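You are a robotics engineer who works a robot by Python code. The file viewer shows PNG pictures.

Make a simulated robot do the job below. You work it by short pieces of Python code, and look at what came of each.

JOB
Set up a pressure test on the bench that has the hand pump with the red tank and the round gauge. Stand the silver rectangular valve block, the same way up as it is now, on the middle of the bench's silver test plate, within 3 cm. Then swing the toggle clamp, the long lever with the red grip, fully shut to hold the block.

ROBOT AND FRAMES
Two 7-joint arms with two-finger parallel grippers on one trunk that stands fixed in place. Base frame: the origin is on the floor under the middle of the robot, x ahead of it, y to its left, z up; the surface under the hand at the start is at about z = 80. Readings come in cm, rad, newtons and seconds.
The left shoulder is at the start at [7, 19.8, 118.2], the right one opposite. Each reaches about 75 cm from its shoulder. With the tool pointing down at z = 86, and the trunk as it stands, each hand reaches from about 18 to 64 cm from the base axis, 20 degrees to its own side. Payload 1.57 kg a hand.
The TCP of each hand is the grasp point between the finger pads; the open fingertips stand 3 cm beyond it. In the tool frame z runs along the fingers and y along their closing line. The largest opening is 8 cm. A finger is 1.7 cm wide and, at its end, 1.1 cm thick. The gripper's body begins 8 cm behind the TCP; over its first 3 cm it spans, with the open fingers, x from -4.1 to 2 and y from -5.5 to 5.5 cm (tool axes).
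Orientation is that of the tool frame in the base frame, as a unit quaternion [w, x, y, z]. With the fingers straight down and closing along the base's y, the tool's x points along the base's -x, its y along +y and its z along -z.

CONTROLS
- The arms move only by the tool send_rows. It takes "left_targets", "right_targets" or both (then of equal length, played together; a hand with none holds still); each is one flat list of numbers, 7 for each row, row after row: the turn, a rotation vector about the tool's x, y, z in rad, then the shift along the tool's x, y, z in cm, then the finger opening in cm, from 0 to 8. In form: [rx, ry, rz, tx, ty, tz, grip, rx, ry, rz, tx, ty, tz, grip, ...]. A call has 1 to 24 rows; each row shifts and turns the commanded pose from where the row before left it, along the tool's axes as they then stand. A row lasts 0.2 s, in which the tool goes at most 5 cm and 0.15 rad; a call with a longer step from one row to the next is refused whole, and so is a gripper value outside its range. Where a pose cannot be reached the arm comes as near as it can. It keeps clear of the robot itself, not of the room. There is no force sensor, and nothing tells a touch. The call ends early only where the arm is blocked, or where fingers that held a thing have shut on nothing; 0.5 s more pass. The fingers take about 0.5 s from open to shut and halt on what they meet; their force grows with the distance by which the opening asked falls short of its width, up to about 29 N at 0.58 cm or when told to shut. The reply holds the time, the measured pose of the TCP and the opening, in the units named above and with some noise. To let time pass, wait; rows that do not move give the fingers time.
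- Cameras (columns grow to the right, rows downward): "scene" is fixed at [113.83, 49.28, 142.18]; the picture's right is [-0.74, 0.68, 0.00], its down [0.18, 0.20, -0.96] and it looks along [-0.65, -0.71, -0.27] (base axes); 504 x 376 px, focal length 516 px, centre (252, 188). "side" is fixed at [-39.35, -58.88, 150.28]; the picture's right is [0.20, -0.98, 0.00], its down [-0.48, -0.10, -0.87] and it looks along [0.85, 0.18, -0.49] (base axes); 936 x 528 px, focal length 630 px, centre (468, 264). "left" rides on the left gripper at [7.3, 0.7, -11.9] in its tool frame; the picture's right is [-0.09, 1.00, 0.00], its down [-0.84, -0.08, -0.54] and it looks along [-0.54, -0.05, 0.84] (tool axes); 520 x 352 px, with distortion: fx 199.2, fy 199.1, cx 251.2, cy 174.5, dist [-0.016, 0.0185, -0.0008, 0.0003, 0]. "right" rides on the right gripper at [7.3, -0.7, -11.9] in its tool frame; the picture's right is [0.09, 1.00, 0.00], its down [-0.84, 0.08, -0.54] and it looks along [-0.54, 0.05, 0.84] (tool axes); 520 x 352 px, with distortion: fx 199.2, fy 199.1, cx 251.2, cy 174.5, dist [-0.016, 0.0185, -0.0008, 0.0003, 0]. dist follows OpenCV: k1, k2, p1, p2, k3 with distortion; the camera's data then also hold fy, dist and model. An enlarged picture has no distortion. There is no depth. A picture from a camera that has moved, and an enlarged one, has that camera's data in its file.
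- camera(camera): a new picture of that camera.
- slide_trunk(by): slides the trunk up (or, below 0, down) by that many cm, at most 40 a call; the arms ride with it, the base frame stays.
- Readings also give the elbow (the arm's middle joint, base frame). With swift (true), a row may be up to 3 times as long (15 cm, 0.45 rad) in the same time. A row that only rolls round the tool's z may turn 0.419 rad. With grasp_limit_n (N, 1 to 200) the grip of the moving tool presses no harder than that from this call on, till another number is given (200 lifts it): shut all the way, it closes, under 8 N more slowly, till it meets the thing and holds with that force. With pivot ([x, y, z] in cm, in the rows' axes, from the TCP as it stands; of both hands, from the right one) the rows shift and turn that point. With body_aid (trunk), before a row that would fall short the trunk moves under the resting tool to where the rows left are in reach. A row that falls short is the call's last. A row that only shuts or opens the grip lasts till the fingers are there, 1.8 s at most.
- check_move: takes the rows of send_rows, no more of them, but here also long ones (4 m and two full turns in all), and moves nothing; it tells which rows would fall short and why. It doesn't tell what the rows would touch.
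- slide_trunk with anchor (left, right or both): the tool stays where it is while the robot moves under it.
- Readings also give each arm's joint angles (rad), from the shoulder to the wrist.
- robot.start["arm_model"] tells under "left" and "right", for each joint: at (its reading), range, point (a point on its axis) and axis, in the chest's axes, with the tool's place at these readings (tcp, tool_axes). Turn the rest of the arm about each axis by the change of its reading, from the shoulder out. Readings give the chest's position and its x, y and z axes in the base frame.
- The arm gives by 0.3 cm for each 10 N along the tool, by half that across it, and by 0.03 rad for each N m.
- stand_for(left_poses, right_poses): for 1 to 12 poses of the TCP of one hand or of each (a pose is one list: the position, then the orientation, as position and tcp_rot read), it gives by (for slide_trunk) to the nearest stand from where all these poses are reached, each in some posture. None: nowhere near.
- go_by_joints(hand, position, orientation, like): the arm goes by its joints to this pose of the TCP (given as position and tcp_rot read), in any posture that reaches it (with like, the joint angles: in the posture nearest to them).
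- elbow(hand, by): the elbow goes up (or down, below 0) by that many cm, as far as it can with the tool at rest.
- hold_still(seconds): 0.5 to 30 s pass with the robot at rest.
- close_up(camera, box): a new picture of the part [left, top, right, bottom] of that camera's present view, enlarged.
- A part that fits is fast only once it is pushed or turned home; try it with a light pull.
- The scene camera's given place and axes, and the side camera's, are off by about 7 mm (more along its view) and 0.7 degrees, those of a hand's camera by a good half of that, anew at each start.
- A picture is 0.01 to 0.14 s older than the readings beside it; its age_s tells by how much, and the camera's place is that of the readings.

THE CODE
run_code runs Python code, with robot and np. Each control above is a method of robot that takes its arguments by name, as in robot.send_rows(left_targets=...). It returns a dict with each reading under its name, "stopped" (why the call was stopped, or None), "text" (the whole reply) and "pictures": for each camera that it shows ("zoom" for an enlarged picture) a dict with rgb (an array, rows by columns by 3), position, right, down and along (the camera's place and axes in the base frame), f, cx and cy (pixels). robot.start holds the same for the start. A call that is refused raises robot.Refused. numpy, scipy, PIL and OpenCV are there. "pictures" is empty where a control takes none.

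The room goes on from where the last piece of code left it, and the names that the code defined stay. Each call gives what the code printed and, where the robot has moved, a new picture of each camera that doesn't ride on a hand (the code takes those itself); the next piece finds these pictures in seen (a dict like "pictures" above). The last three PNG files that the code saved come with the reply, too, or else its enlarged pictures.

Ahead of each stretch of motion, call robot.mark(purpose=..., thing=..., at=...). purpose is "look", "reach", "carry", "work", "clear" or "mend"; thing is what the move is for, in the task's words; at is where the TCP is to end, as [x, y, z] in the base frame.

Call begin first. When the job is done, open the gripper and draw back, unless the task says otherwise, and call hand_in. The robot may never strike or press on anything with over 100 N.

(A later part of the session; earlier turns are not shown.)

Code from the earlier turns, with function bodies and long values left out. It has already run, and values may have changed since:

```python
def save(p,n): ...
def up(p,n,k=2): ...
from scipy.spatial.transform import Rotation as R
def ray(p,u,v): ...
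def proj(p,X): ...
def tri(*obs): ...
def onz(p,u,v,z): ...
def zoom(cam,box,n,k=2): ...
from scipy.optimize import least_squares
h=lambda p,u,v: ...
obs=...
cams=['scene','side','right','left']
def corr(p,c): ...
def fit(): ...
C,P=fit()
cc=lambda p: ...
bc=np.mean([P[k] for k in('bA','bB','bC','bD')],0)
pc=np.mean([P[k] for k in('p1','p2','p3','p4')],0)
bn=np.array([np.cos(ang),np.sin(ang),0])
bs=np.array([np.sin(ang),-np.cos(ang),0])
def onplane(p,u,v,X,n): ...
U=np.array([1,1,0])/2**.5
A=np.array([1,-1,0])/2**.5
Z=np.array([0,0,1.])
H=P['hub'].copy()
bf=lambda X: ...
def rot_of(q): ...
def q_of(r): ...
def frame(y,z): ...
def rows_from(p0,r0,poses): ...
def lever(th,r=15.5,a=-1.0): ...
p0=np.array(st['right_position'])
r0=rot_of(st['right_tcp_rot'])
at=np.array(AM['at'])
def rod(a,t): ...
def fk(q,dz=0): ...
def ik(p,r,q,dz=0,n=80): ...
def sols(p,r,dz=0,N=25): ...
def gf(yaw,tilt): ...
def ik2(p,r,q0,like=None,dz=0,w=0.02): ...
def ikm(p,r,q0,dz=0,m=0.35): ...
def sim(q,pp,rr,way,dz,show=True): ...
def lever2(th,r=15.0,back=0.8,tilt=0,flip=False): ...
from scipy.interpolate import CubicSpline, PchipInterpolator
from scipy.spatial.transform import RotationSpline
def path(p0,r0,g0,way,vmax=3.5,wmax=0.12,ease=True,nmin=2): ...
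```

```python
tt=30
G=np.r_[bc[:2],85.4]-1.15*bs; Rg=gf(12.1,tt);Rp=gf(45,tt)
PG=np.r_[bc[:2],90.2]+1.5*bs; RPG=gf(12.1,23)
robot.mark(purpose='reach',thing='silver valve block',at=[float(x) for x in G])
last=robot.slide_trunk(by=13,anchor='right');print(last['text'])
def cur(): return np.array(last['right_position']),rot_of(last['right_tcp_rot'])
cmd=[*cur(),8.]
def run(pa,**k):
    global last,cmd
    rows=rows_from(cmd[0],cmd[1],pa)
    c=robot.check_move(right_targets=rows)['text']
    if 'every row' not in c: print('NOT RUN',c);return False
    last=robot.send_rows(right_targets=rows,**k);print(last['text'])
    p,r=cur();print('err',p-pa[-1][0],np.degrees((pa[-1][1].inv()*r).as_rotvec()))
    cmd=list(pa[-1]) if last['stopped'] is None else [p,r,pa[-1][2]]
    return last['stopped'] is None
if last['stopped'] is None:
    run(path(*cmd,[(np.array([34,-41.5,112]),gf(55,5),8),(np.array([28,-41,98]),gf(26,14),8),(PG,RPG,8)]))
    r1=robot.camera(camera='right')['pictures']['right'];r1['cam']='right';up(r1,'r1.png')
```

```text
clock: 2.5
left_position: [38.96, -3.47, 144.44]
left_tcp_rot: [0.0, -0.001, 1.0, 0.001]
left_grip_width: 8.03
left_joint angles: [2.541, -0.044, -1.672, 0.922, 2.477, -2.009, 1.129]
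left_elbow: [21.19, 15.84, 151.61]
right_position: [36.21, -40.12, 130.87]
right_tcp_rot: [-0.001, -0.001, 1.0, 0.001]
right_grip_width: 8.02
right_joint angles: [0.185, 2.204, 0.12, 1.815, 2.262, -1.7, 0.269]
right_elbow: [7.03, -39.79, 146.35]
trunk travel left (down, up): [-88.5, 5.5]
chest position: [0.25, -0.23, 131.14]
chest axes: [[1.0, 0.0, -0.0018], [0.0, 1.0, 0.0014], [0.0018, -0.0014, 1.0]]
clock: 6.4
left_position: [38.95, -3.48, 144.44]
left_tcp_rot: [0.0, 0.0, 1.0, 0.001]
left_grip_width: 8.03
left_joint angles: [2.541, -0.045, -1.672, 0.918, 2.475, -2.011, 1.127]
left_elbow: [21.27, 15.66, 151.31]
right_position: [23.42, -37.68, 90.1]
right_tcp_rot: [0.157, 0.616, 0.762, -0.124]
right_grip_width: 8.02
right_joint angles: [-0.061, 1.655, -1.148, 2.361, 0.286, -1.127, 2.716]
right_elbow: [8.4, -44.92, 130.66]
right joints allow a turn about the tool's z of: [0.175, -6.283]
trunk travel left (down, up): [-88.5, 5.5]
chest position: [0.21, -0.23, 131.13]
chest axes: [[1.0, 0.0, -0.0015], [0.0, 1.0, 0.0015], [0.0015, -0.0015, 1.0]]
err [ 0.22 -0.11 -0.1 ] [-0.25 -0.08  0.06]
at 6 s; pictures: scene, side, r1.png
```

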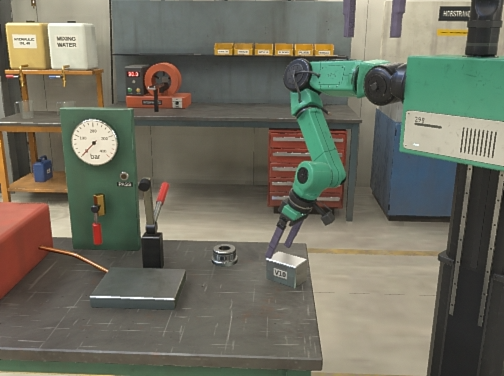

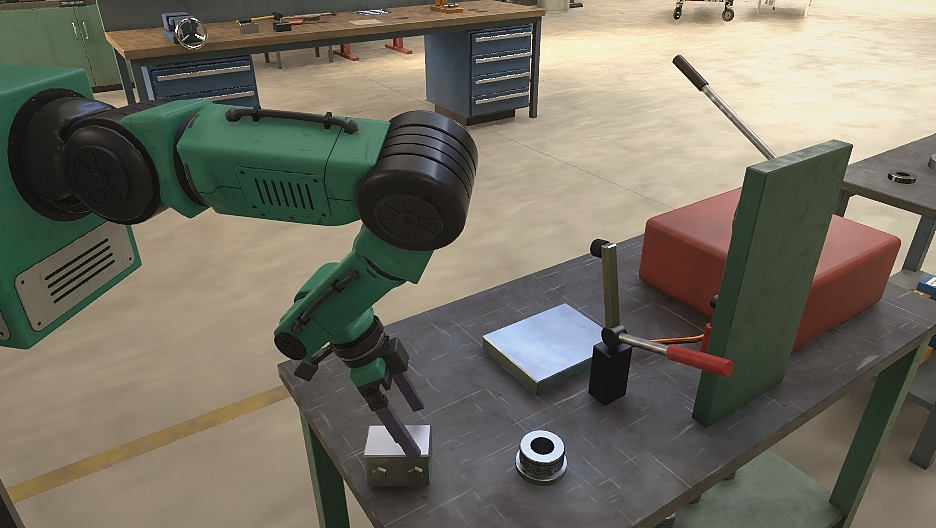

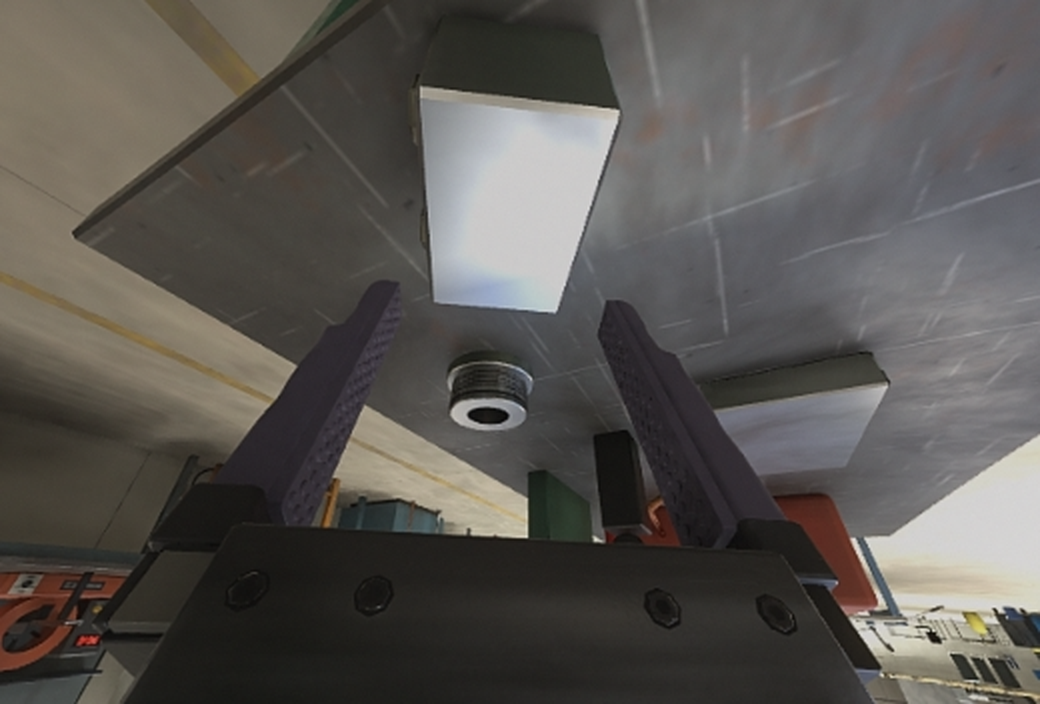

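```python
new={'bA':(556,313),'bB':(433,303),'bC':(419,93),'bD':(619,114),'bCb':(442,15),'bDb':(598,33),'ring':(488,414),'p2':(889,382),'p3':(845,466),'p2b':(871,352)}
for k,(u,v) in new.items():
    print(k,proj(cc(r1),P[k])*2,(u,v),onz(cc(r1),u/2,v/2,P[k][2]),P[k]);obs[k].append(h(r1,u,v))
p,r=cur()
for s in(-1,1): print('fingertip inner corners',[proj(cc(r1),p+r.apply([x,4*s,3]))*2 for x in(.85,-.85)])
C,P=fit()
for c in cams: print(c,C[c][:3],np.degrees(C[c][3:]))
bc=np.mean([P[k] for k in('bA','bB','bC','bD')],0); pc=np.mean([P[k] for k in('p1','p2','p3','p4')],0);print(bc,pc,P['hub'],P['tip'],P['bCb'])
d=P['bD']+P['bC']-P['bA']-P['bB'];print(np.degrees(np.arctan2(d[1],d[0]))-90)
print('block in tool',r.inv().apply(bc-p))
```

```text
bA [561.36 309.99] (556, 313) [ 26.51 -40.07  85.75] [ 26.66 -39.78  85.75]
bB [436.88 299.98] (433, 303) [ 20.84 -41.23  85.78] [ 20.98 -40.96  85.78]
bC [421.73  93.72] (419, 93) [ 19.08 -32.43  85.8 ] [ 19.15 -32.42  85.8 ]
bD [623.32 116.22] (619, 114) [ 24.63 -31.22  85.82] [ 24.78 -31.23  85.82]
bCb [447.91  14.95] (442, 15) [ 19.02 -32.37  79.92] [ 19.22 -32.3   79.92]
bDb [598.21  42.82] (598, 33) [ 24.59 -31.14  79.96] [ 24.75 -31.41  79.96]
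ring [489.23 414.62] (488, 414) [ 27.38 -55.81  83.9 ] [ 27.51 -55.89  83.9 ]
p2 [889.73 381.36] (889, 382) [ 53.68 -42.7   82.75] [ 53.62 -42.61  82.75]
p3 [846.52 465.22] (845, 466) [ 67.82 -56.96  82.8 ] [ 67.71 -56.71  82.8 ]
p2b [868.99 349.89] (871, 352) [ 54.17 -42.91  79.89] [ 53.75 -42.76  79.89]
fingertip inner corners [array([407.07, 282.63]), array([408.52, 320.47])]
fingertip inner corners [array([606.61, 299.68]), array([597.36, 335.73])]
rms 0.5643499943462744 2.005141753924616
scene [-0.17  0.13  0.83] [-0.92  0.07 -0.52]
side [-0.14  0.03  0.7 ] [0.32 0.12 0.46]
right [-0.   -0.2   0.43] [ 0.13  0.09 -0.08]
left [-0.01 -0.16 -0.24] [0.15 0.01 0.12]
[ 22.87 -35.99  85.87] [ 55.06 -55.11  82.77] [ 45.09 -65.03  91.81] [ 31.32 -78.72  98.26] [ 19.17 -32.24  80.03]
12.010124408419472
block in tool [ 3.28 -0.2   3.2 ]
at 6 s; pictures: none, as the robot has not moved
```

```python
G=np.r_[bc[:2],85.4]-1.1*bs-0.1*bn
ok=run(path(*cmd,[(G,Rg,8)],vmax=1.6))
r2=robot.camera(camera='right')['pictures']['right'];r2['cam']='right';up(r2,'r2.png')
zoom('side',[330,400,490,500],'s.png',1);
```

```text
clock: 7.9
left_position: [38.97, -3.48, 144.44]
left_tcp_rot: [0.0, -0.001, 1.0, 0.001]
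left_grip_width: 8.03
left_joint angles: [2.539, -0.047, -1.672, 0.916, 2.475, -2.011, 1.127]
left_elbow: [21.27, 15.66, 151.31]
right_position: [22.57, -34.86, 85.31]
right_tcp_rot: [0.203, 0.608, 0.75, -0.163]
right_grip_width: 8.02
right_joint angles: [-0.089, 1.295, -1.194, 2.171, 0.084, -1.389, 2.723]
right_elbow: [7.45, -43.33, 121.95]
right joints allow a turn about the tool's z of: [0.349, -5.934]
trunk travel left (down, up): [-88.5, 5.5]
chest position: [0.22, -0.21, 131.13]
chest axes: [[1.0, 0.0, -0.0016], [0.0, 1.0, 0.0013], [0.0016, -0.0013, 1.0]]
err [ 0.03  0.08 -0.09] [-0.05 -0.18  0.18]
at 8 s; pictures: scene, side, r2.png, s.png
```

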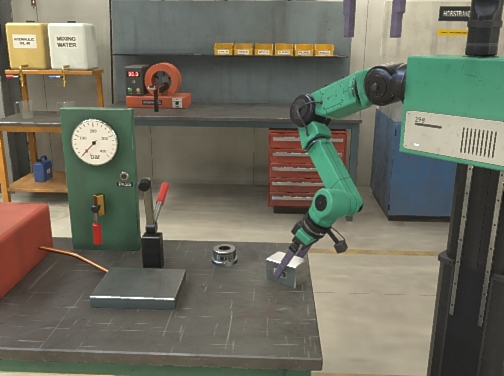

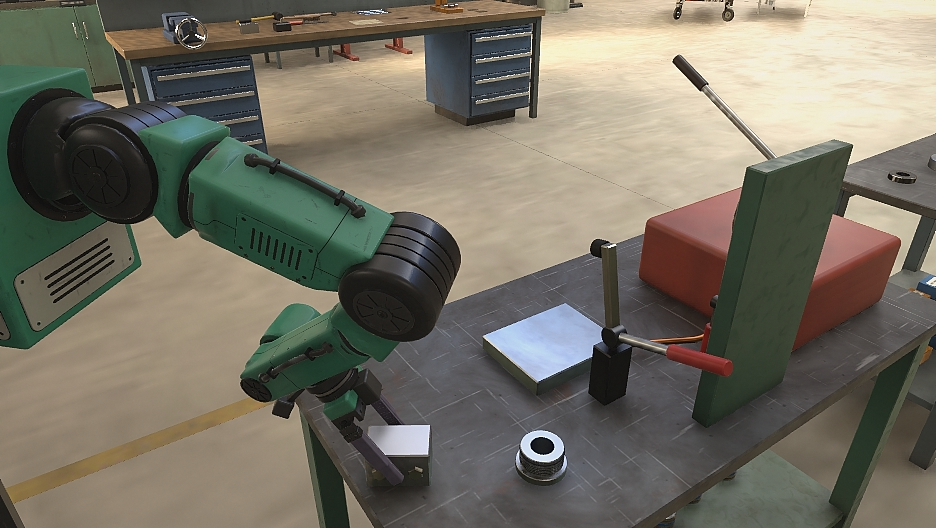

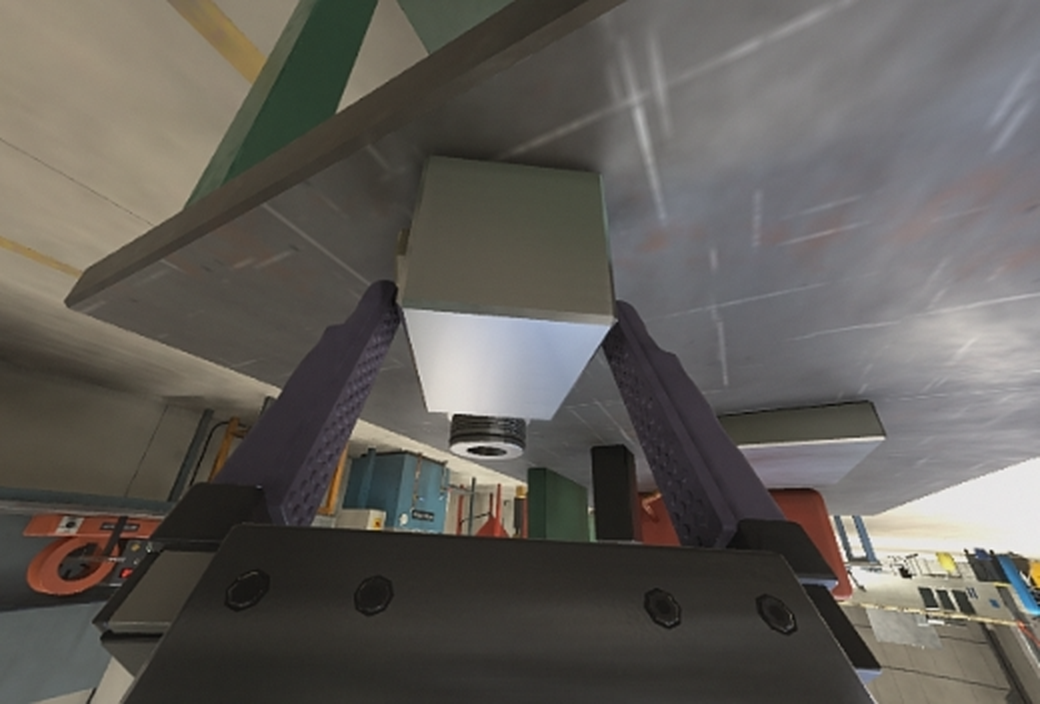

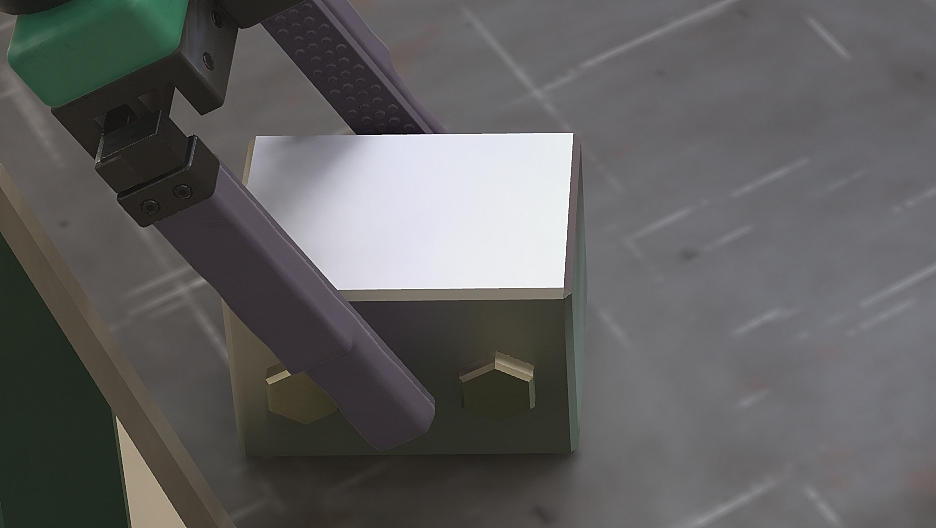

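```python
G=G+0.2*bs
run([(G,Rg,7.4),(G,Rg,0)])
r3=robot.camera(camera='right')['pictures']['right'];r3['cam']='right';up(r3,'r3.png')
zoom('side',[330,400,490,500],'s.png',1);
pg,rg=cur()
```

```text
clock: 9.0
left_position: [38.97, -3.48, 144.43]
left_tcp_rot: [0.0, -0.001, 1.0, 0.001]
left_grip_width: 8.03
left_joint angles: [2.539, -0.047, -1.672, 0.915, 2.475, -2.011, 1.126]
left_elbow: [21.27, 15.66, 151.31]
right_position: [22.81, -34.97, 85.31]
right_tcp_rot: [0.202, 0.609, 0.75, -0.164]
right_grip_width: 5.97
right_joint angles: [-0.086, 1.297, -1.19, 2.168, 0.091, -1.386, 2.717]
right_elbow: [7.45, -43.33, 121.95]
right joints allow a turn about the tool's z of: [0.349, -5.76]
trunk travel left (down, up): [-88.5, 5.5]
chest position: [0.18, -0.2, 131.16]
chest axes: [[1.0, 0.0, -0.0014], [0.0, 1.0, 0.0013], [0.0014, -0.0013, 1.0]]
err [ 0.23  0.16 -0.09] [ 0.12 -0.15  0.22]
at 9 s; pictures: scene, side, r3.png, s.png
```

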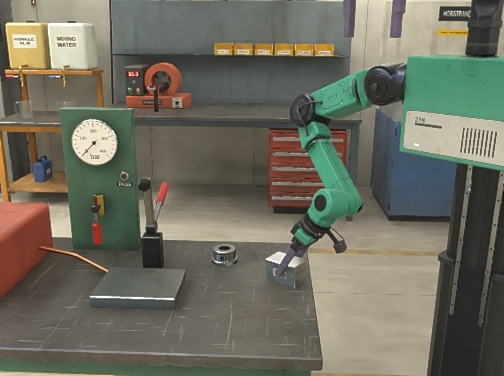

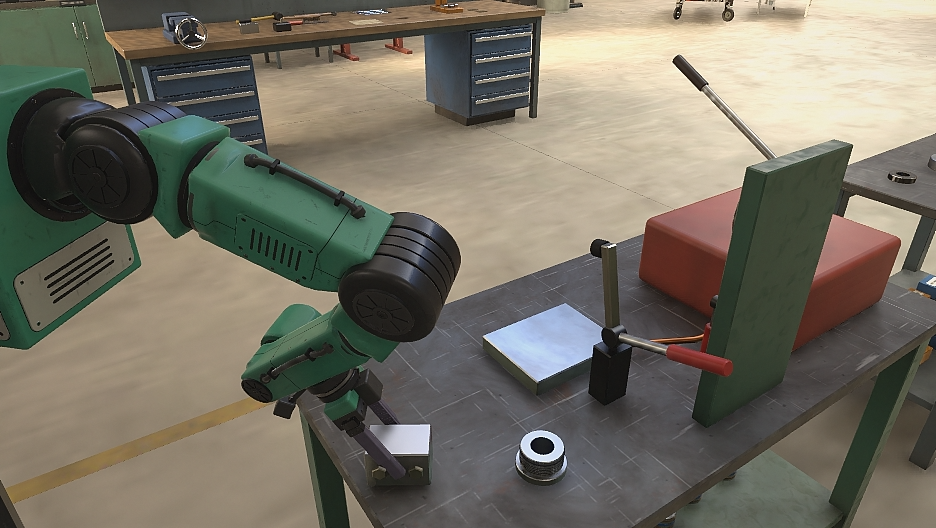

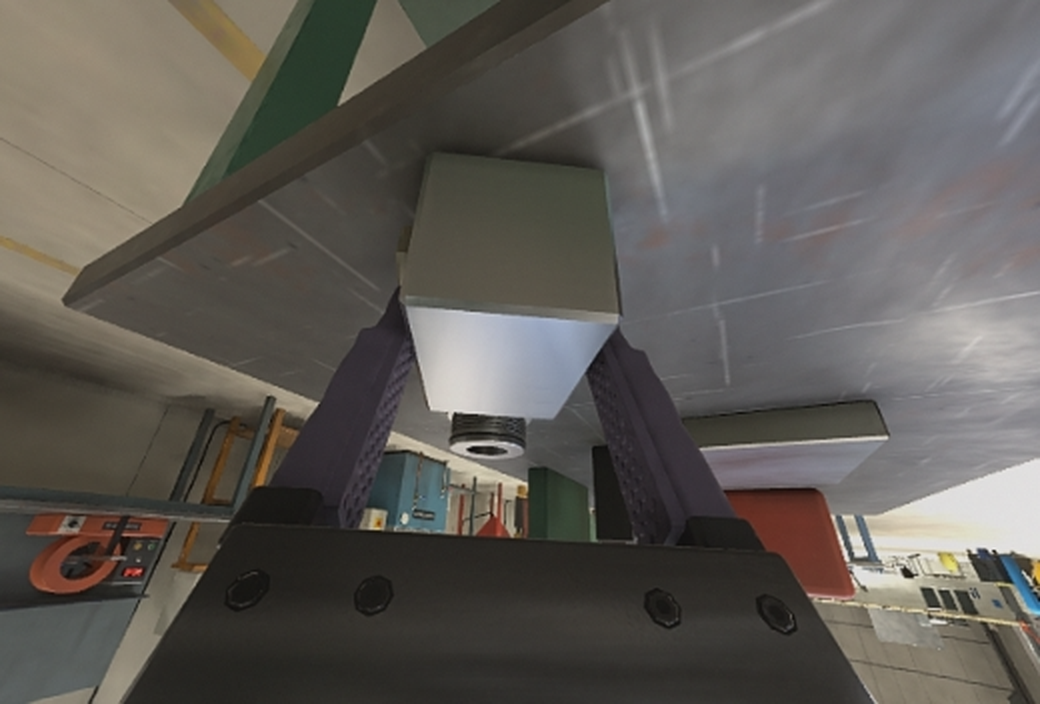

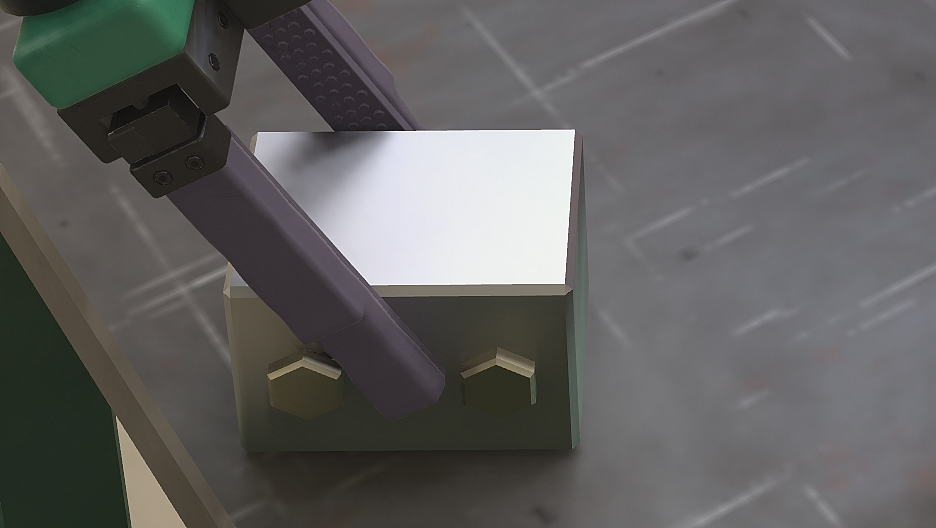

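```python
Pl=np.r_[pc[:2],88.25]-1.0*A
robot.mark(purpose='carry',thing='silver valve block to the middle of the test plate',at=[float(x) for x in Pl])
pa=[(G+0.8*Z,Rg,0),(G+2.2*Z+[.4,-.3,0],Rg,0)]
pa+=path(*pa[-1],[(np.array([28,-38.5,90.3]),gf(17,tt),0),(np.array([38,-44.5,92.3]),gf(29,tt),0),(np.array([50,-51.6,92]),gf(42,tt),0),(Pl+1.8*Z,Rp,0)],vmax=3.2)
run(pa)
r4=robot.camera(camera='right')['pictures']['right'];r4['cam']='right';up(r4,'r4.png')
s1=zoom('side',[470,280,650,400],'s1.png',1);s2=zoom('scene',[80,230,200,320],'s2.png')
```

```text
clock: 13.2
left_position: [39.05, -3.62, 144.57]
left_tcp_rot: [0.0, -0.001, 1.0, 0.001]
left_grip_width: 8.03
left_joint angles: [2.546, -0.037, -1.67, 0.932, 2.48, -2.007, 1.133]
left_elbow: [21.05, 15.86, 151.62]
right_position: [54.5, -54.38, 90.13]
right_tcp_rot: [0.239, 0.372, 0.891, -0.099]
right_grip_width: 5.97
right_joint angles: [0.721, 0.82, -0.944, 0.838, 0.724, -0.813, 0.969]
right_elbow: [20.58, -36.63, 118.29]
right joints allow a turn about the tool's z of: [2.443, -4.189]
trunk travel left (down, up): [-88.5, 5.5]
chest position: [0.46, -0.46, 131.23]
chest axes: [[1.0, 0.0001, -0.0038], [-0.0001, 1.0, 0.0029], [0.0038, -0.0029, 1.0]]
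err [0.14 0.02 0.08] [0.08 0.   0.3 ]
at 13 s; pictures: scene, side, r4.png, s1.png, s2.png
```

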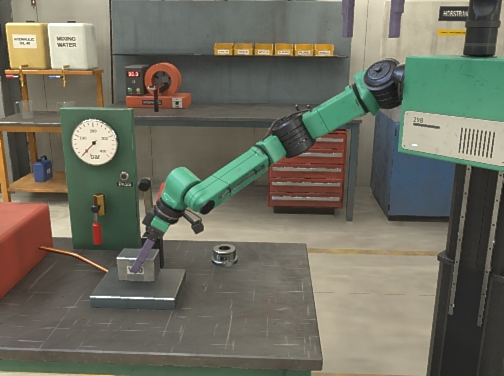

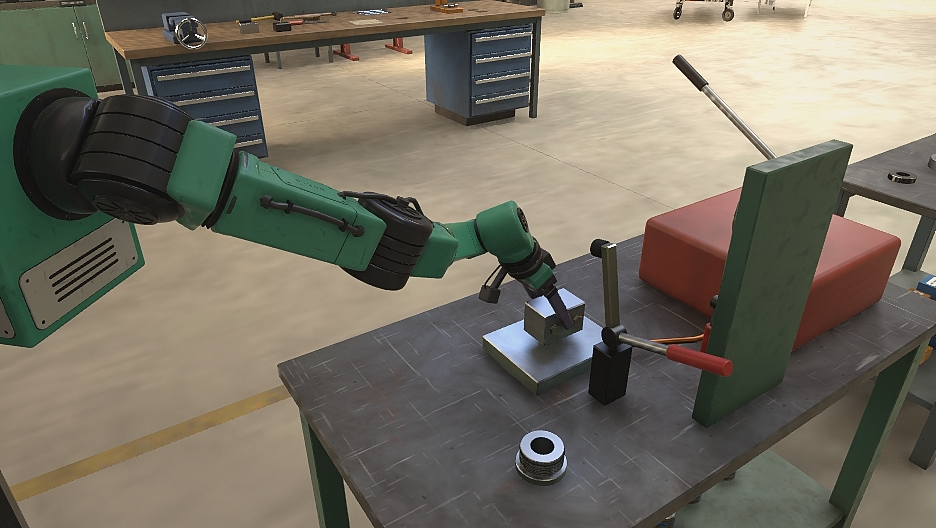

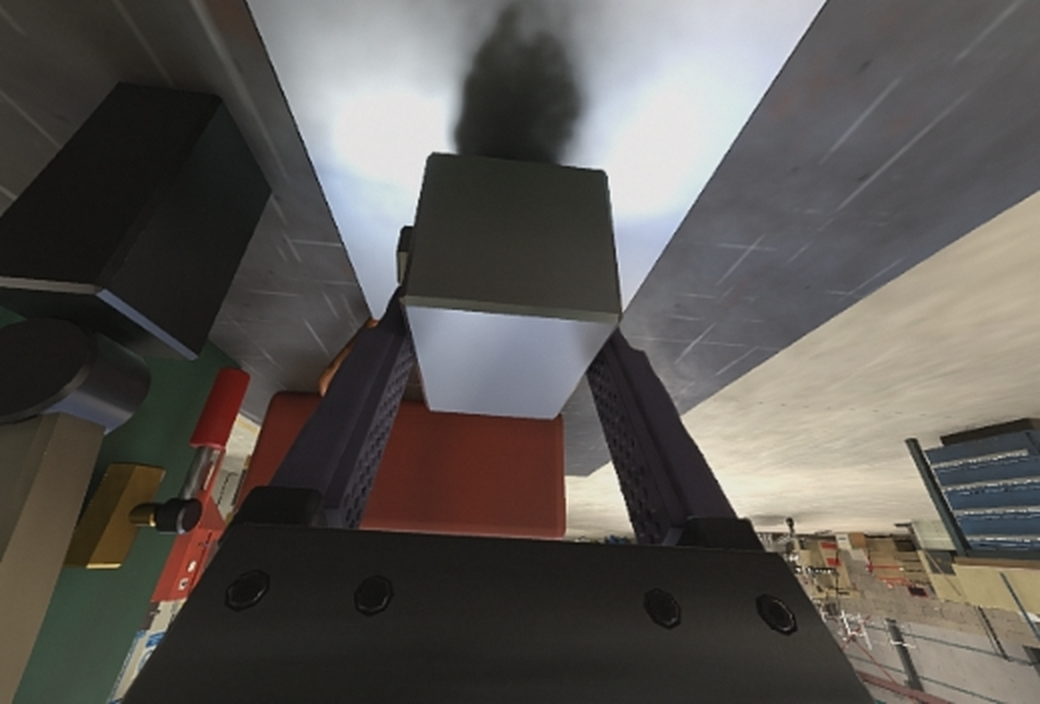

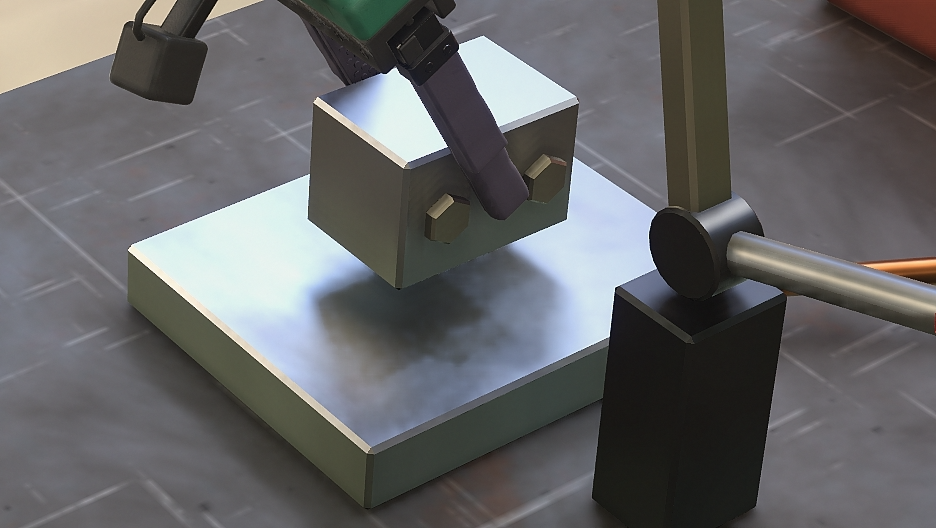

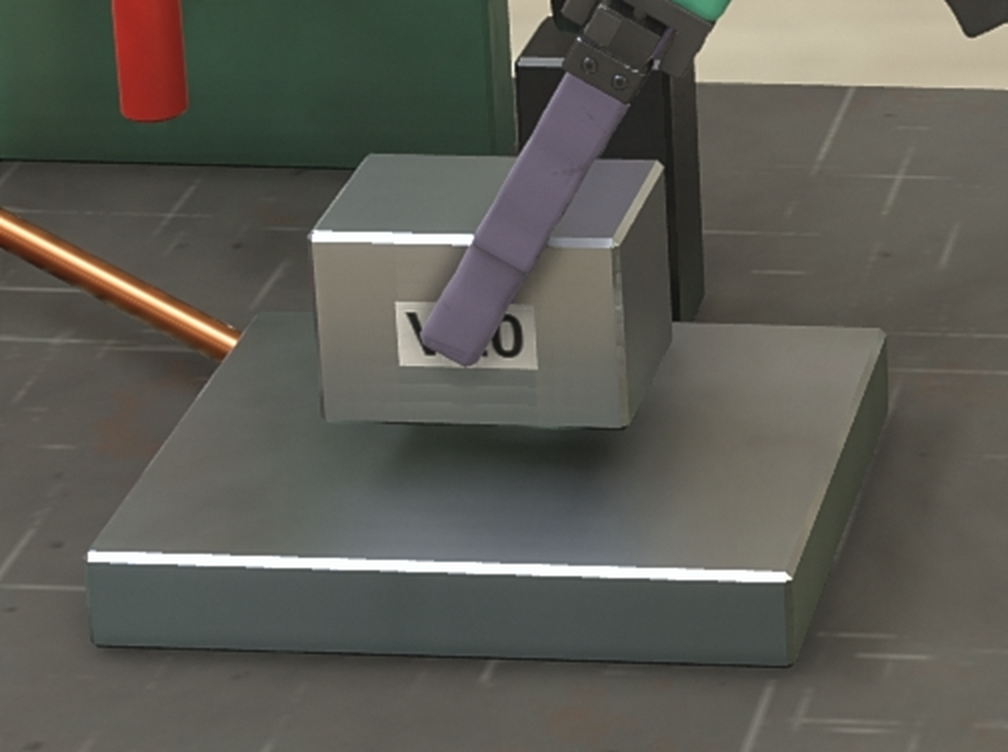

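```python
s1['cam']='side';s2['cam']='scene'
a,b=cc(s1),cc(s2)
B=[tri((a,*i),h(b,*j)) for i,j in(((316,102),(616,243)),((408,166),(660,163)),((577,101),(368,155)),((484,37),(311,235)))]
Q=[tri((a,*i),h(b,*j)) for i,j in(((131,248),(789,577)),((369,451),(882,332)))]
for x in B+Q: print(*x)
print('bottom',tri((a,309,219),h(b,627,427)),tri((a,129,305),h(b,792,664)))
print('centre',np.mean([x[0] for x in B],0),pc)
H=P['hub'].copy()
print('post',[bf(onz(cc(r4),u/2,v/2,80)) for u,v in((120,82),(220,96),(272,190))])
base=[(Pl,Rp,0),(Pl,Rp,8),(Pl-5.5*Rp.apply([0,0,1]),Rp,8)]
bp=lambda u,a,z:np.r_[(H+u*U+a*A)[:2],z]
for lt,fl in ((0,False),(12,False),(25,False),(0,True),(12,True),(25,True)):
    w=base+[(*lever2(18.5,back=7,tilt=lt,flip=fl),6)]+[(*lever2(a,tilt=lt,flip=fl),2) for a in(18.5,30,40,50,60,70,80,90,100)]
    print(lt,fl,robot.check_move(right_targets=rows_from(cmd[0],cmd[1],w))['text'])
for lt in (0,12,25):
    q=np.array([1.,1.4,-1.5,1,1.8,.7,1.4])
    for th in (18.5,40,60,80,98):
        q,e,m=ikm(*lever2(th,tilt=lt),q,13);print(lt,th,q,round(e,2),round(m,2),fk(q,13)[2][3])
```

```text
[ 54.16 -49.96  90.52] [0.01 0.01]
[ 50.17 -53.94  90.57] [0.04 0.04]
[ 56.28 -60.15  90.49] [0.04 0.04]
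[ 60.36 -56.17  90.52] [0.03 0.03]
[ 53.65 -42.61  82.79] [0.05 0.05]
[ 42.63 -53.6   82.79] [0.01 0.01]
bottom (array([ 54.19, -49.87,  84.82]), array([0.05, 0.05])) (array([ 53.57, -42.62,  79.99]), array([0.03, 0.03]))
centre [ 55.24 -55.06  90.53] [ 55.06 -55.11  82.77]
post [array([-1.86, -2.33, 80.  ]), array([ 1.94, -2.27, 80.  ]), array([ 1.97,  2.5 , 80.  ])]
0 False every row is in reach
12 False every row is in reach
25 False every row is in reach
0 True every row is in reach
12 True every row is in reach
25 True every row is in reach
0 18.5 [ 0.41  1.09 -1.5   0.65  2.21  0.94  1.27] 0.0 0.62 [ 12.83 -40.86 118.46]
0 40 [ 0.51  1.41 -1.49  1.16  2.34  0.98  0.62] 0.0 0.52 [ 10.55 -44.14 125.33]
0 60 [ 0.59  1.53 -1.43  1.4   2.45  0.98  0.06] 0.0 0.42 [  9.45 -44.78 128.22]
0 80 [ 0.56  1.54 -1.27  1.52  2.55  0.99 -0.5 ] 0.0 0.32 [  9.5  -44.83 128.75]
0 98 [-0.15  1.4  -0.36  1.56  2.55  0.95 -1.07] 0.0 0.32 [  8.84 -44.39 125.62]
12 18.5 [ 0.66  1.35 -1.7   1.02  2.47  0.78  1.02] 0.0 0.39 [ 11.78 -43.69 124.42]
12 40 [-0.66  1.26  0.2   1.34  2.54  0.66 -0.05] 0.0 0.32 [  4.86 -43.92 123.92]
12 60 [-0.52  0.97  0.47  1.49  2.6   0.64 -0.93] 0.0 0.27 [  2.75 -41.3  118.59]
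12 80 [-0.35  0.93  0.34  1.56  2.52  0.78 -1.33] 0.0 0.35 [  4.57 -40.46 116.83]
12 98 [-0.17  0.9   0.13  1.55  2.38  0.9  -1.58] 0.0 0.48 [  7.25 -39.78 115.69]
25 18.5 [ 0.98  1.47 -1.85  1.11  2.85  0.49  0.59] 0.01 0.01 [ 10.83 -44.54 127.69]
25 40 [ 0.91  1.57 -1.56  1.31  3.12  0.73 -0.16] 0.01 -0.26 [  9.36 -44.9  129.35]
25 60 [-0.13  0.58  0.7   1.49  2.73  0.67 -1.7 ] 0.0 0.14 [  6.59 -35.08 111.06]
25 80 [-0.03  0.55  0.49  1.54  2.37  0.82 -1.75] 0.0 0.49 [  8.9  -34.14 110.47]
25 98 [ 0.08  0.53  0.28  1.45  2.07  0.91 -1.8 ] 0.0 0.79 [ 11.48 -33.28 110.29]
at 13 s; pictures: scene, side
```

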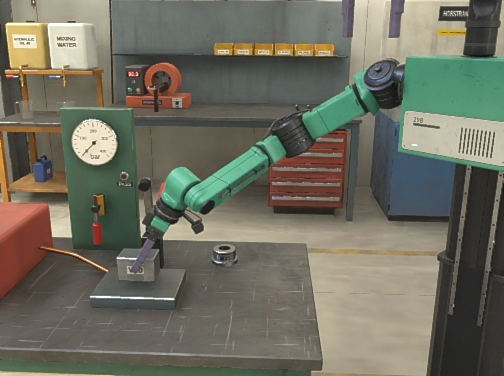

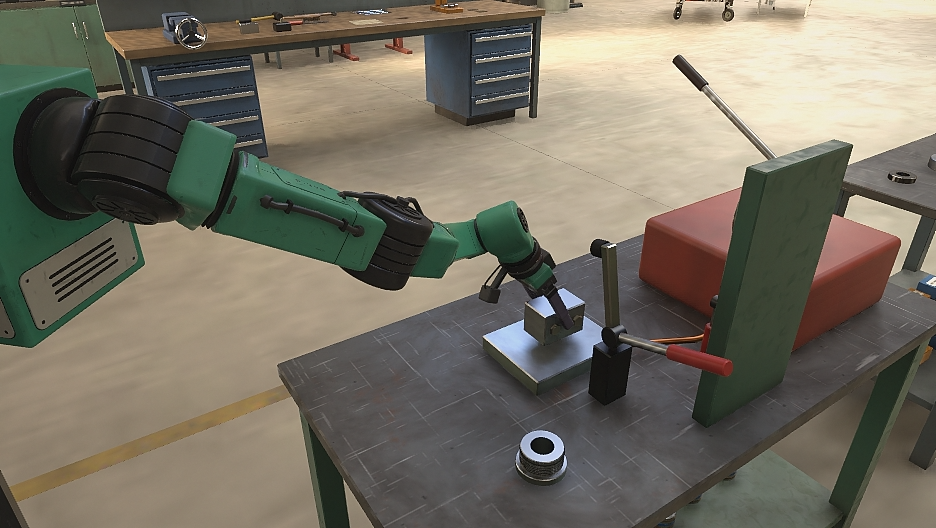

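```python
Pl=np.r_[pc[:2],88.15]-1.0*A-0.1*U
run([(Pl+1.1*Z,Rp,0),(Pl+.45*Z,Rp,0),(Pl,Rp,0)])
s1=zoom('side',[470,280,650,400],'s1.png',1);s2=zoom('scene',[80,230,200,320],'s2.png')
```

```text
clock: 14.2
left_position: [39.08, -3.6, 144.6]
left_tcp_rot: [0.0, -0.001, 1.0, 0.001]
left_grip_width: 8.03
left_joint angles: [2.546, -0.037, -1.67, 0.93, 2.48, -2.007, 1.133]
left_elbow: [21.05, 15.86, 151.62]
right_position: [54.47, -54.5, 88.5]
right_tcp_rot: [0.241, 0.373, 0.89, -0.101]
right_grip_width: 5.97
right_joint angles: [0.744, 0.745, -0.963, 0.696, 0.731, -0.742, 0.93]
right_elbow: [21.95, -35.47, 117.28]
right joints allow a turn about the tool's z of: [2.443, -4.189]
trunk travel left (down, up): [-88.5, 5.5]
chest position: [0.36, -0.25, 131.13]
chest axes: [[1.0, 0.0, -0.0032], [0.0, 1.0, 0.0022], [0.0032, -0.0022, 1.0]]
err [ 0.18 -0.03  0.35] [ 0.24 -0.3   0.41]
at 14 s; pictures: scene, side, s1.png, s2.png
```

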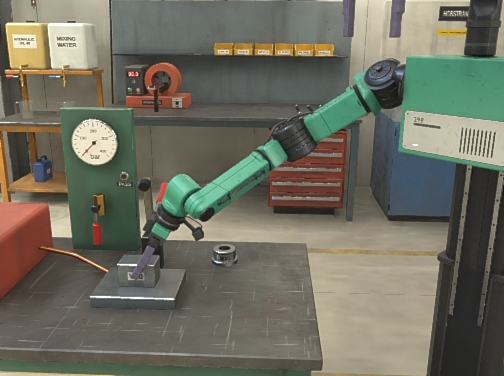

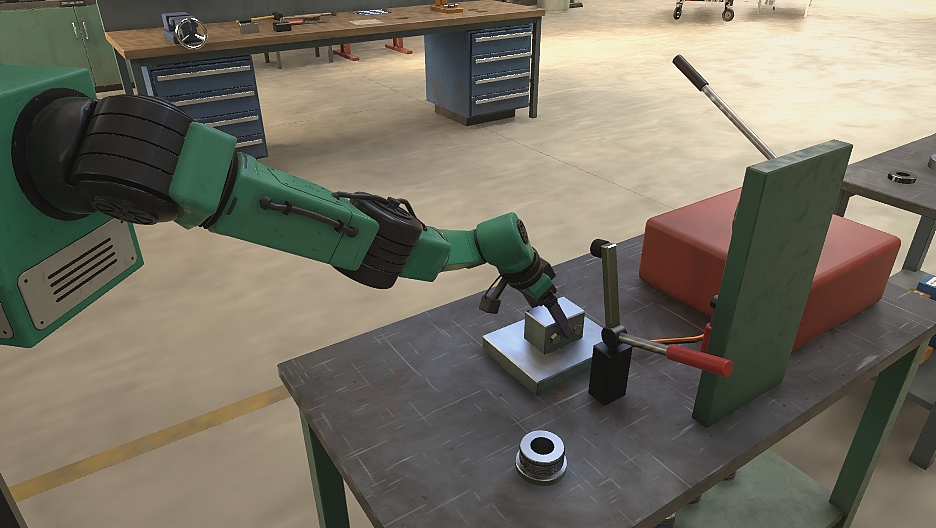

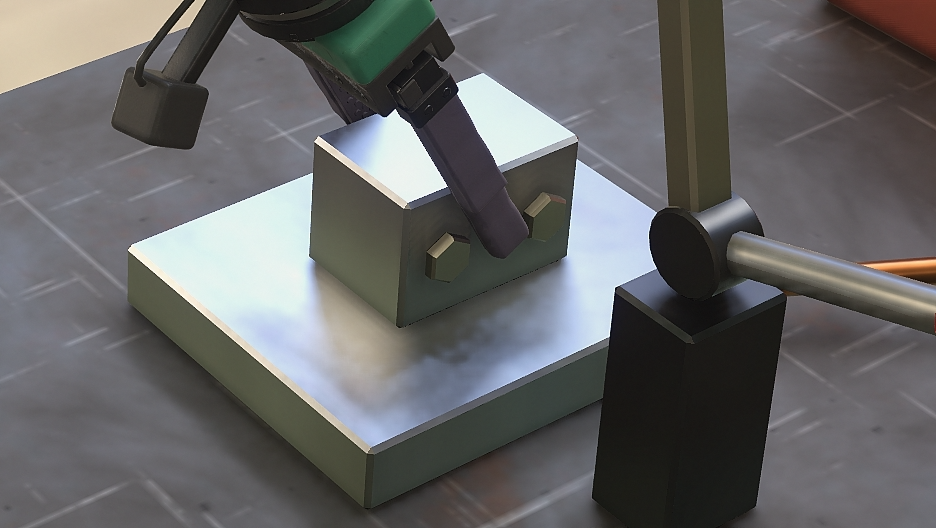

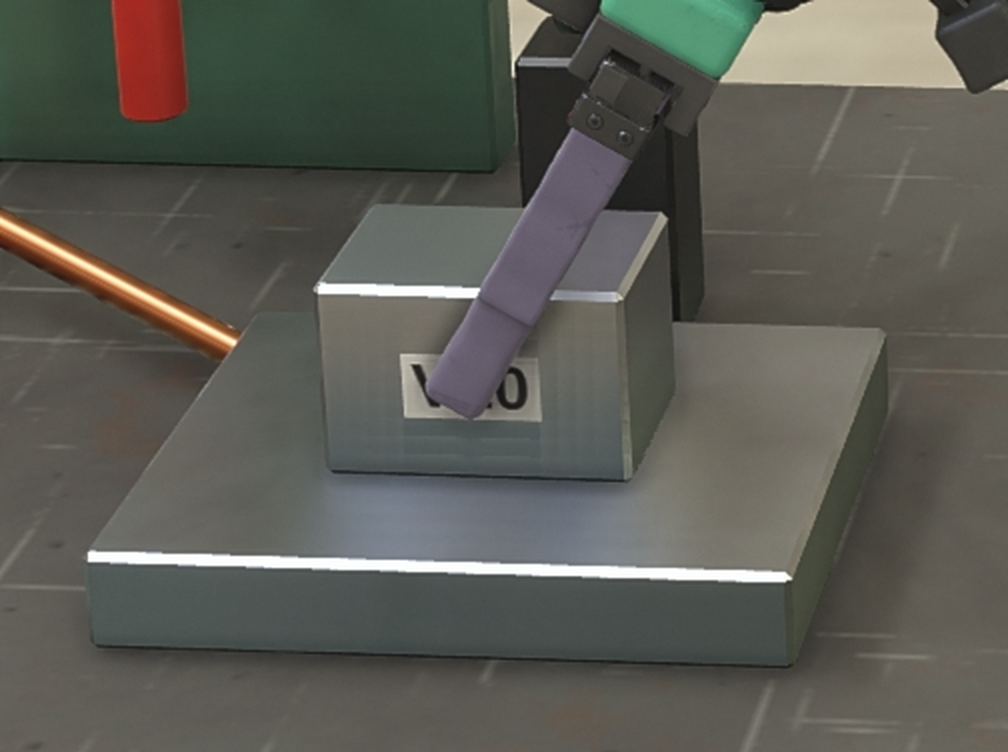

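```python
q0=np.array(last['right_joint angles'])
RT=Pl-6*Rp.apply([0,0,1])
q1,e,m=ikm(RT,Rp,q0,13);print(q1)
LT=5
q2,e,m=ikm(*lever2(18.5,back=6.5,tilt=LT),np.array([.6,1.3,-1.5,1.1,2.0,.9,1.2]),13);print(q2)
for s in np.linspace(0,1,11):
    x,M,ps,_=fk(q1+(q2-q1)*s,13);print(round(s,1),bf(x),np.array([M[:,2]@U,M[:,2]@A,M[2,2]]),np.array([M[:,0]@U,M[:,0]@A,M[2,0]]))
```

```text
[ 0.59  1.02 -0.91  1.23  0.7  -0.93  1.13]
[ 0.43  1.44 -1.6   1.28  2.41  1.11  1.05]
0.0 [13.97 -3.97 93.35] [ 0.    0.5  -0.87] [-0.   -0.87 -0.5 ]
0.1 [15.44 -5.24 90.95] [ 0.17  0.46 -0.87] [ 0.05 -0.89 -0.45]
0.2 [16.28 -6.36 89.38] [ 0.31  0.43 -0.85] [ 0.13 -0.9  -0.41]
0.3 [16.32 -7.06 88.58] [ 0.43  0.43 -0.79] [ 0.23 -0.9  -0.37]
0.4 [15.39 -7.2  88.42] [ 0.52  0.48 -0.71] [ 0.35 -0.88 -0.33]
0.5 [13.34 -6.8  88.76] [ 0.55  0.55 -0.62] [ 0.49 -0.82 -0.3 ]
0.6 [10.05 -6.03 89.52] [ 0.54  0.66 -0.53] [ 0.63 -0.73 -0.27]
0.7 [ 5.48 -5.22 90.66] [ 0.47  0.77 -0.43] [ 0.76 -0.6  -0.26]
0.8 [-0.26 -4.77 92.23] [ 0.34  0.88 -0.32] [ 0.86 -0.43 -0.26]
0.9 [-6.91 -5.07 94.34] [ 0.17  0.96 -0.21] [ 0.93 -0.23 -0.29]
1.0 [-14.05  -6.48  97.11] [-0.03  1.   -0.08] [ 0.95 -0.   -0.32]
at 14 s; pictures: none, as the robot has not moved
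```

```python
PL0,RL0=lever2(18.5,back=6.5,tilt=LT)
def posik(p,qref):
    s=least_squares(lambda a:np.r_[fk(np.r_[a,qref[4:]],13)[0]-p,.05*(a-qref[:4])],qref[:4]);return np.r_[s.x,qref[4:]]
way=[]
for s,p in((.25,bp(8.5,-8,95.8)),(.5,bp(1,-9.5,96.8)),(.75,bp(-7,-9,97.2))):
    q=posik(p,q1+(q2-q1)*s);M=fk(q,13)[1];way.append((p,R.from_matrix(M),8-2.5*s));print(q,np.array([M[:,2]@U,M[:,2]@A,M[2,2]]))
way.append((PL0,RL0,5.5))
pa=path(Pl,Rp,8,[(Pl-3*Rp.apply([0,0,1]),Rp,8),(RT,Rp,8)]+way,vmax=3,wmax=.12)
q=q0.copy()
for p,r,g in pa:
    q,e,m=ikm(p,r,q,13,m=.15)
    tips=[bf(p+r.apply([0,s*(g/2+1.1),3])) for s in(-1,1)]
    print(bf(p),tips[0],tips[1],bf(p+r.apply([9,0,-12]))[2].round(1),q,round(m,2))
print(len(pa),np.linalg.norm(np.array(rows_from(Pl,Rp,pa)).reshape(-1,7)[:,:3],axis=1).max())
print(robot.check_move(right_targets=rows_from(Pl,Rp,(pa+[(*lever2(a,tilt=LT),2) for a in(18.5,45,72,99)])[:24]))['text'])
```

```text
[ 0.5   1.54 -1.13  1.6   1.13 -0.42  1.11] [ 0.29  0.45 -0.84]
[ 0.46  1.75 -1.35  1.66  1.56  0.09  1.09] [ 0.43  0.55 -0.72]
[ 0.41  1.74 -1.52  1.61  1.99  0.6   1.07] [ 0.34  0.81 -0.48]
[13.97 -1.7  89.41] [ 8.87 -0.19 86.8 ] [19.07 -0.2  86.81] 95.3 [ 0.7   0.81 -0.94  0.83  0.72 -0.79  0.97] 0.79
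[14.08 -3.2  92.04] [ 8.97 -1.72 89.47] [19.17 -1.68 89.42] 97.9 [ 0.62  0.95 -0.91  1.11  0.69 -0.9   1.09] 1.07
[13.38 -4.5  93.95] [ 8.41 -2.94 91.24] [18.5  -3.09 91.45] 99.9 [ 0.54  1.09 -0.87  1.3   0.73 -0.92  1.14] 1.09
[11.16 -6.22 95.04] [ 6.71 -4.43 91.84] [16.46 -5.15 93.04] 101.1 [ 0.4   1.31 -0.86  1.49  0.89 -0.74  1.15] 1.02
[ 8.76 -7.84 95.74] [ 4.97 -5.92 92.  ] [14.21 -7.06 94.39] 101.7 [ 0.31  1.51 -0.92  1.6   1.1  -0.46  1.12] 0.92
[ 6.73 -8.75 96.15] [ 3.47 -6.91 92.01] [12.2  -7.92 95.4 ] 101.9 [ 0.27  1.63 -0.98  1.63  1.33 -0.26  1.02] 0.88
[ 4.55 -9.21 96.46] [ 1.67 -7.6  92.05] [ 9.93 -8.02 96.19] 101.9 [ 0.28  1.7  -1.05  1.64  1.6  -0.13  0.87] 0.87
[ 2.39 -9.42 96.69] [-0.18 -8.05 92.09] [ 7.56 -7.71 96.82] 101.8 [ 0.49  1.73 -1.26  1.64  1.92 -0.08  0.65] 0.84
[ 0.41 -9.53 96.84] [-1.87 -8.36 92.12] [ 5.28 -7.32 97.34] 101.7 [ 0.84  1.75 -1.58  1.63  2.12 -0.05  0.51] 0.75
[-1.52 -9.57 96.97] [-3.5  -8.48 92.17] [ 3.02 -6.94 97.83] 101.4 [ 1.24  1.8  -1.93  1.63  2.2  -0.03  0.44] 0.63
[-3.4  -9.51 97.09] [-5.1  -8.39 92.24] [ 0.76 -6.54 98.29] 101.0 [ 1.54  1.88 -2.18  1.62  2.21 -0.02  0.41] 0.39
[-5.19 -9.33 97.17] [-6.64 -8.11 92.33] [-1.42 -6.11 98.7 ] 100.5 [ 1.75  1.97 -2.32  1.61  2.2   0.    0.39] 0.24
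[-6.81 -9.04 97.2 ] [-8.08 -7.65 92.42] [-3.44 -5.64 99.06] 99.8 [ 1.9   2.06 -2.41  1.59  2.17  0.04  0.37] 0.15
[-8.29 -8.68 97.2 ] [-9.45 -7.06 92.52] [-5.33 -5.16 99.37] 99.0 [ 2.07  2.16 -2.43  1.53  2.42 -0.    0.04] 0.14
[-9.72 -8.29 97.2 ] [-10.84  -6.43  92.65] [-7.16 -4.71 99.66] 98.1 [ 2.21  2.28 -2.43  1.48  2.56 -0.02 -0.21] 0.14
[-11.08  -7.86  97.19] [-12.21  -5.75  92.8 ] [-8.93 -4.29 99.94] 97.2 [ 2.36  2.4  -2.41  1.45  2.49 -0.03 -0.28] 0.15
[-12.35  -7.37  97.17] [-13.53  -5.02  92.97] [-10.6   -3.85 100.19] 96.4 [ 2.51  2.51 -2.35  1.34  2.72 -0.1  -0.64] 0.06
[-13.51  -6.8   97.13] [-14.77  -4.24  93.14] [-12.17  -3.4  100.41] 95.6 [ 2.66  2.61 -2.27  1.26  2.74 -0.16 -0.81] -0.04
[-14.05  -6.48  97.11] [-15.35  -3.82  93.22] [-12.91  -3.15 100.5 ] 95.2 [ 2.73  2.65 -2.23  1.21  2.75 -0.2  -0.89] -0.08
19 0.13935707547250503
every row is in reach
at 14 s; pictures: scene, side
```

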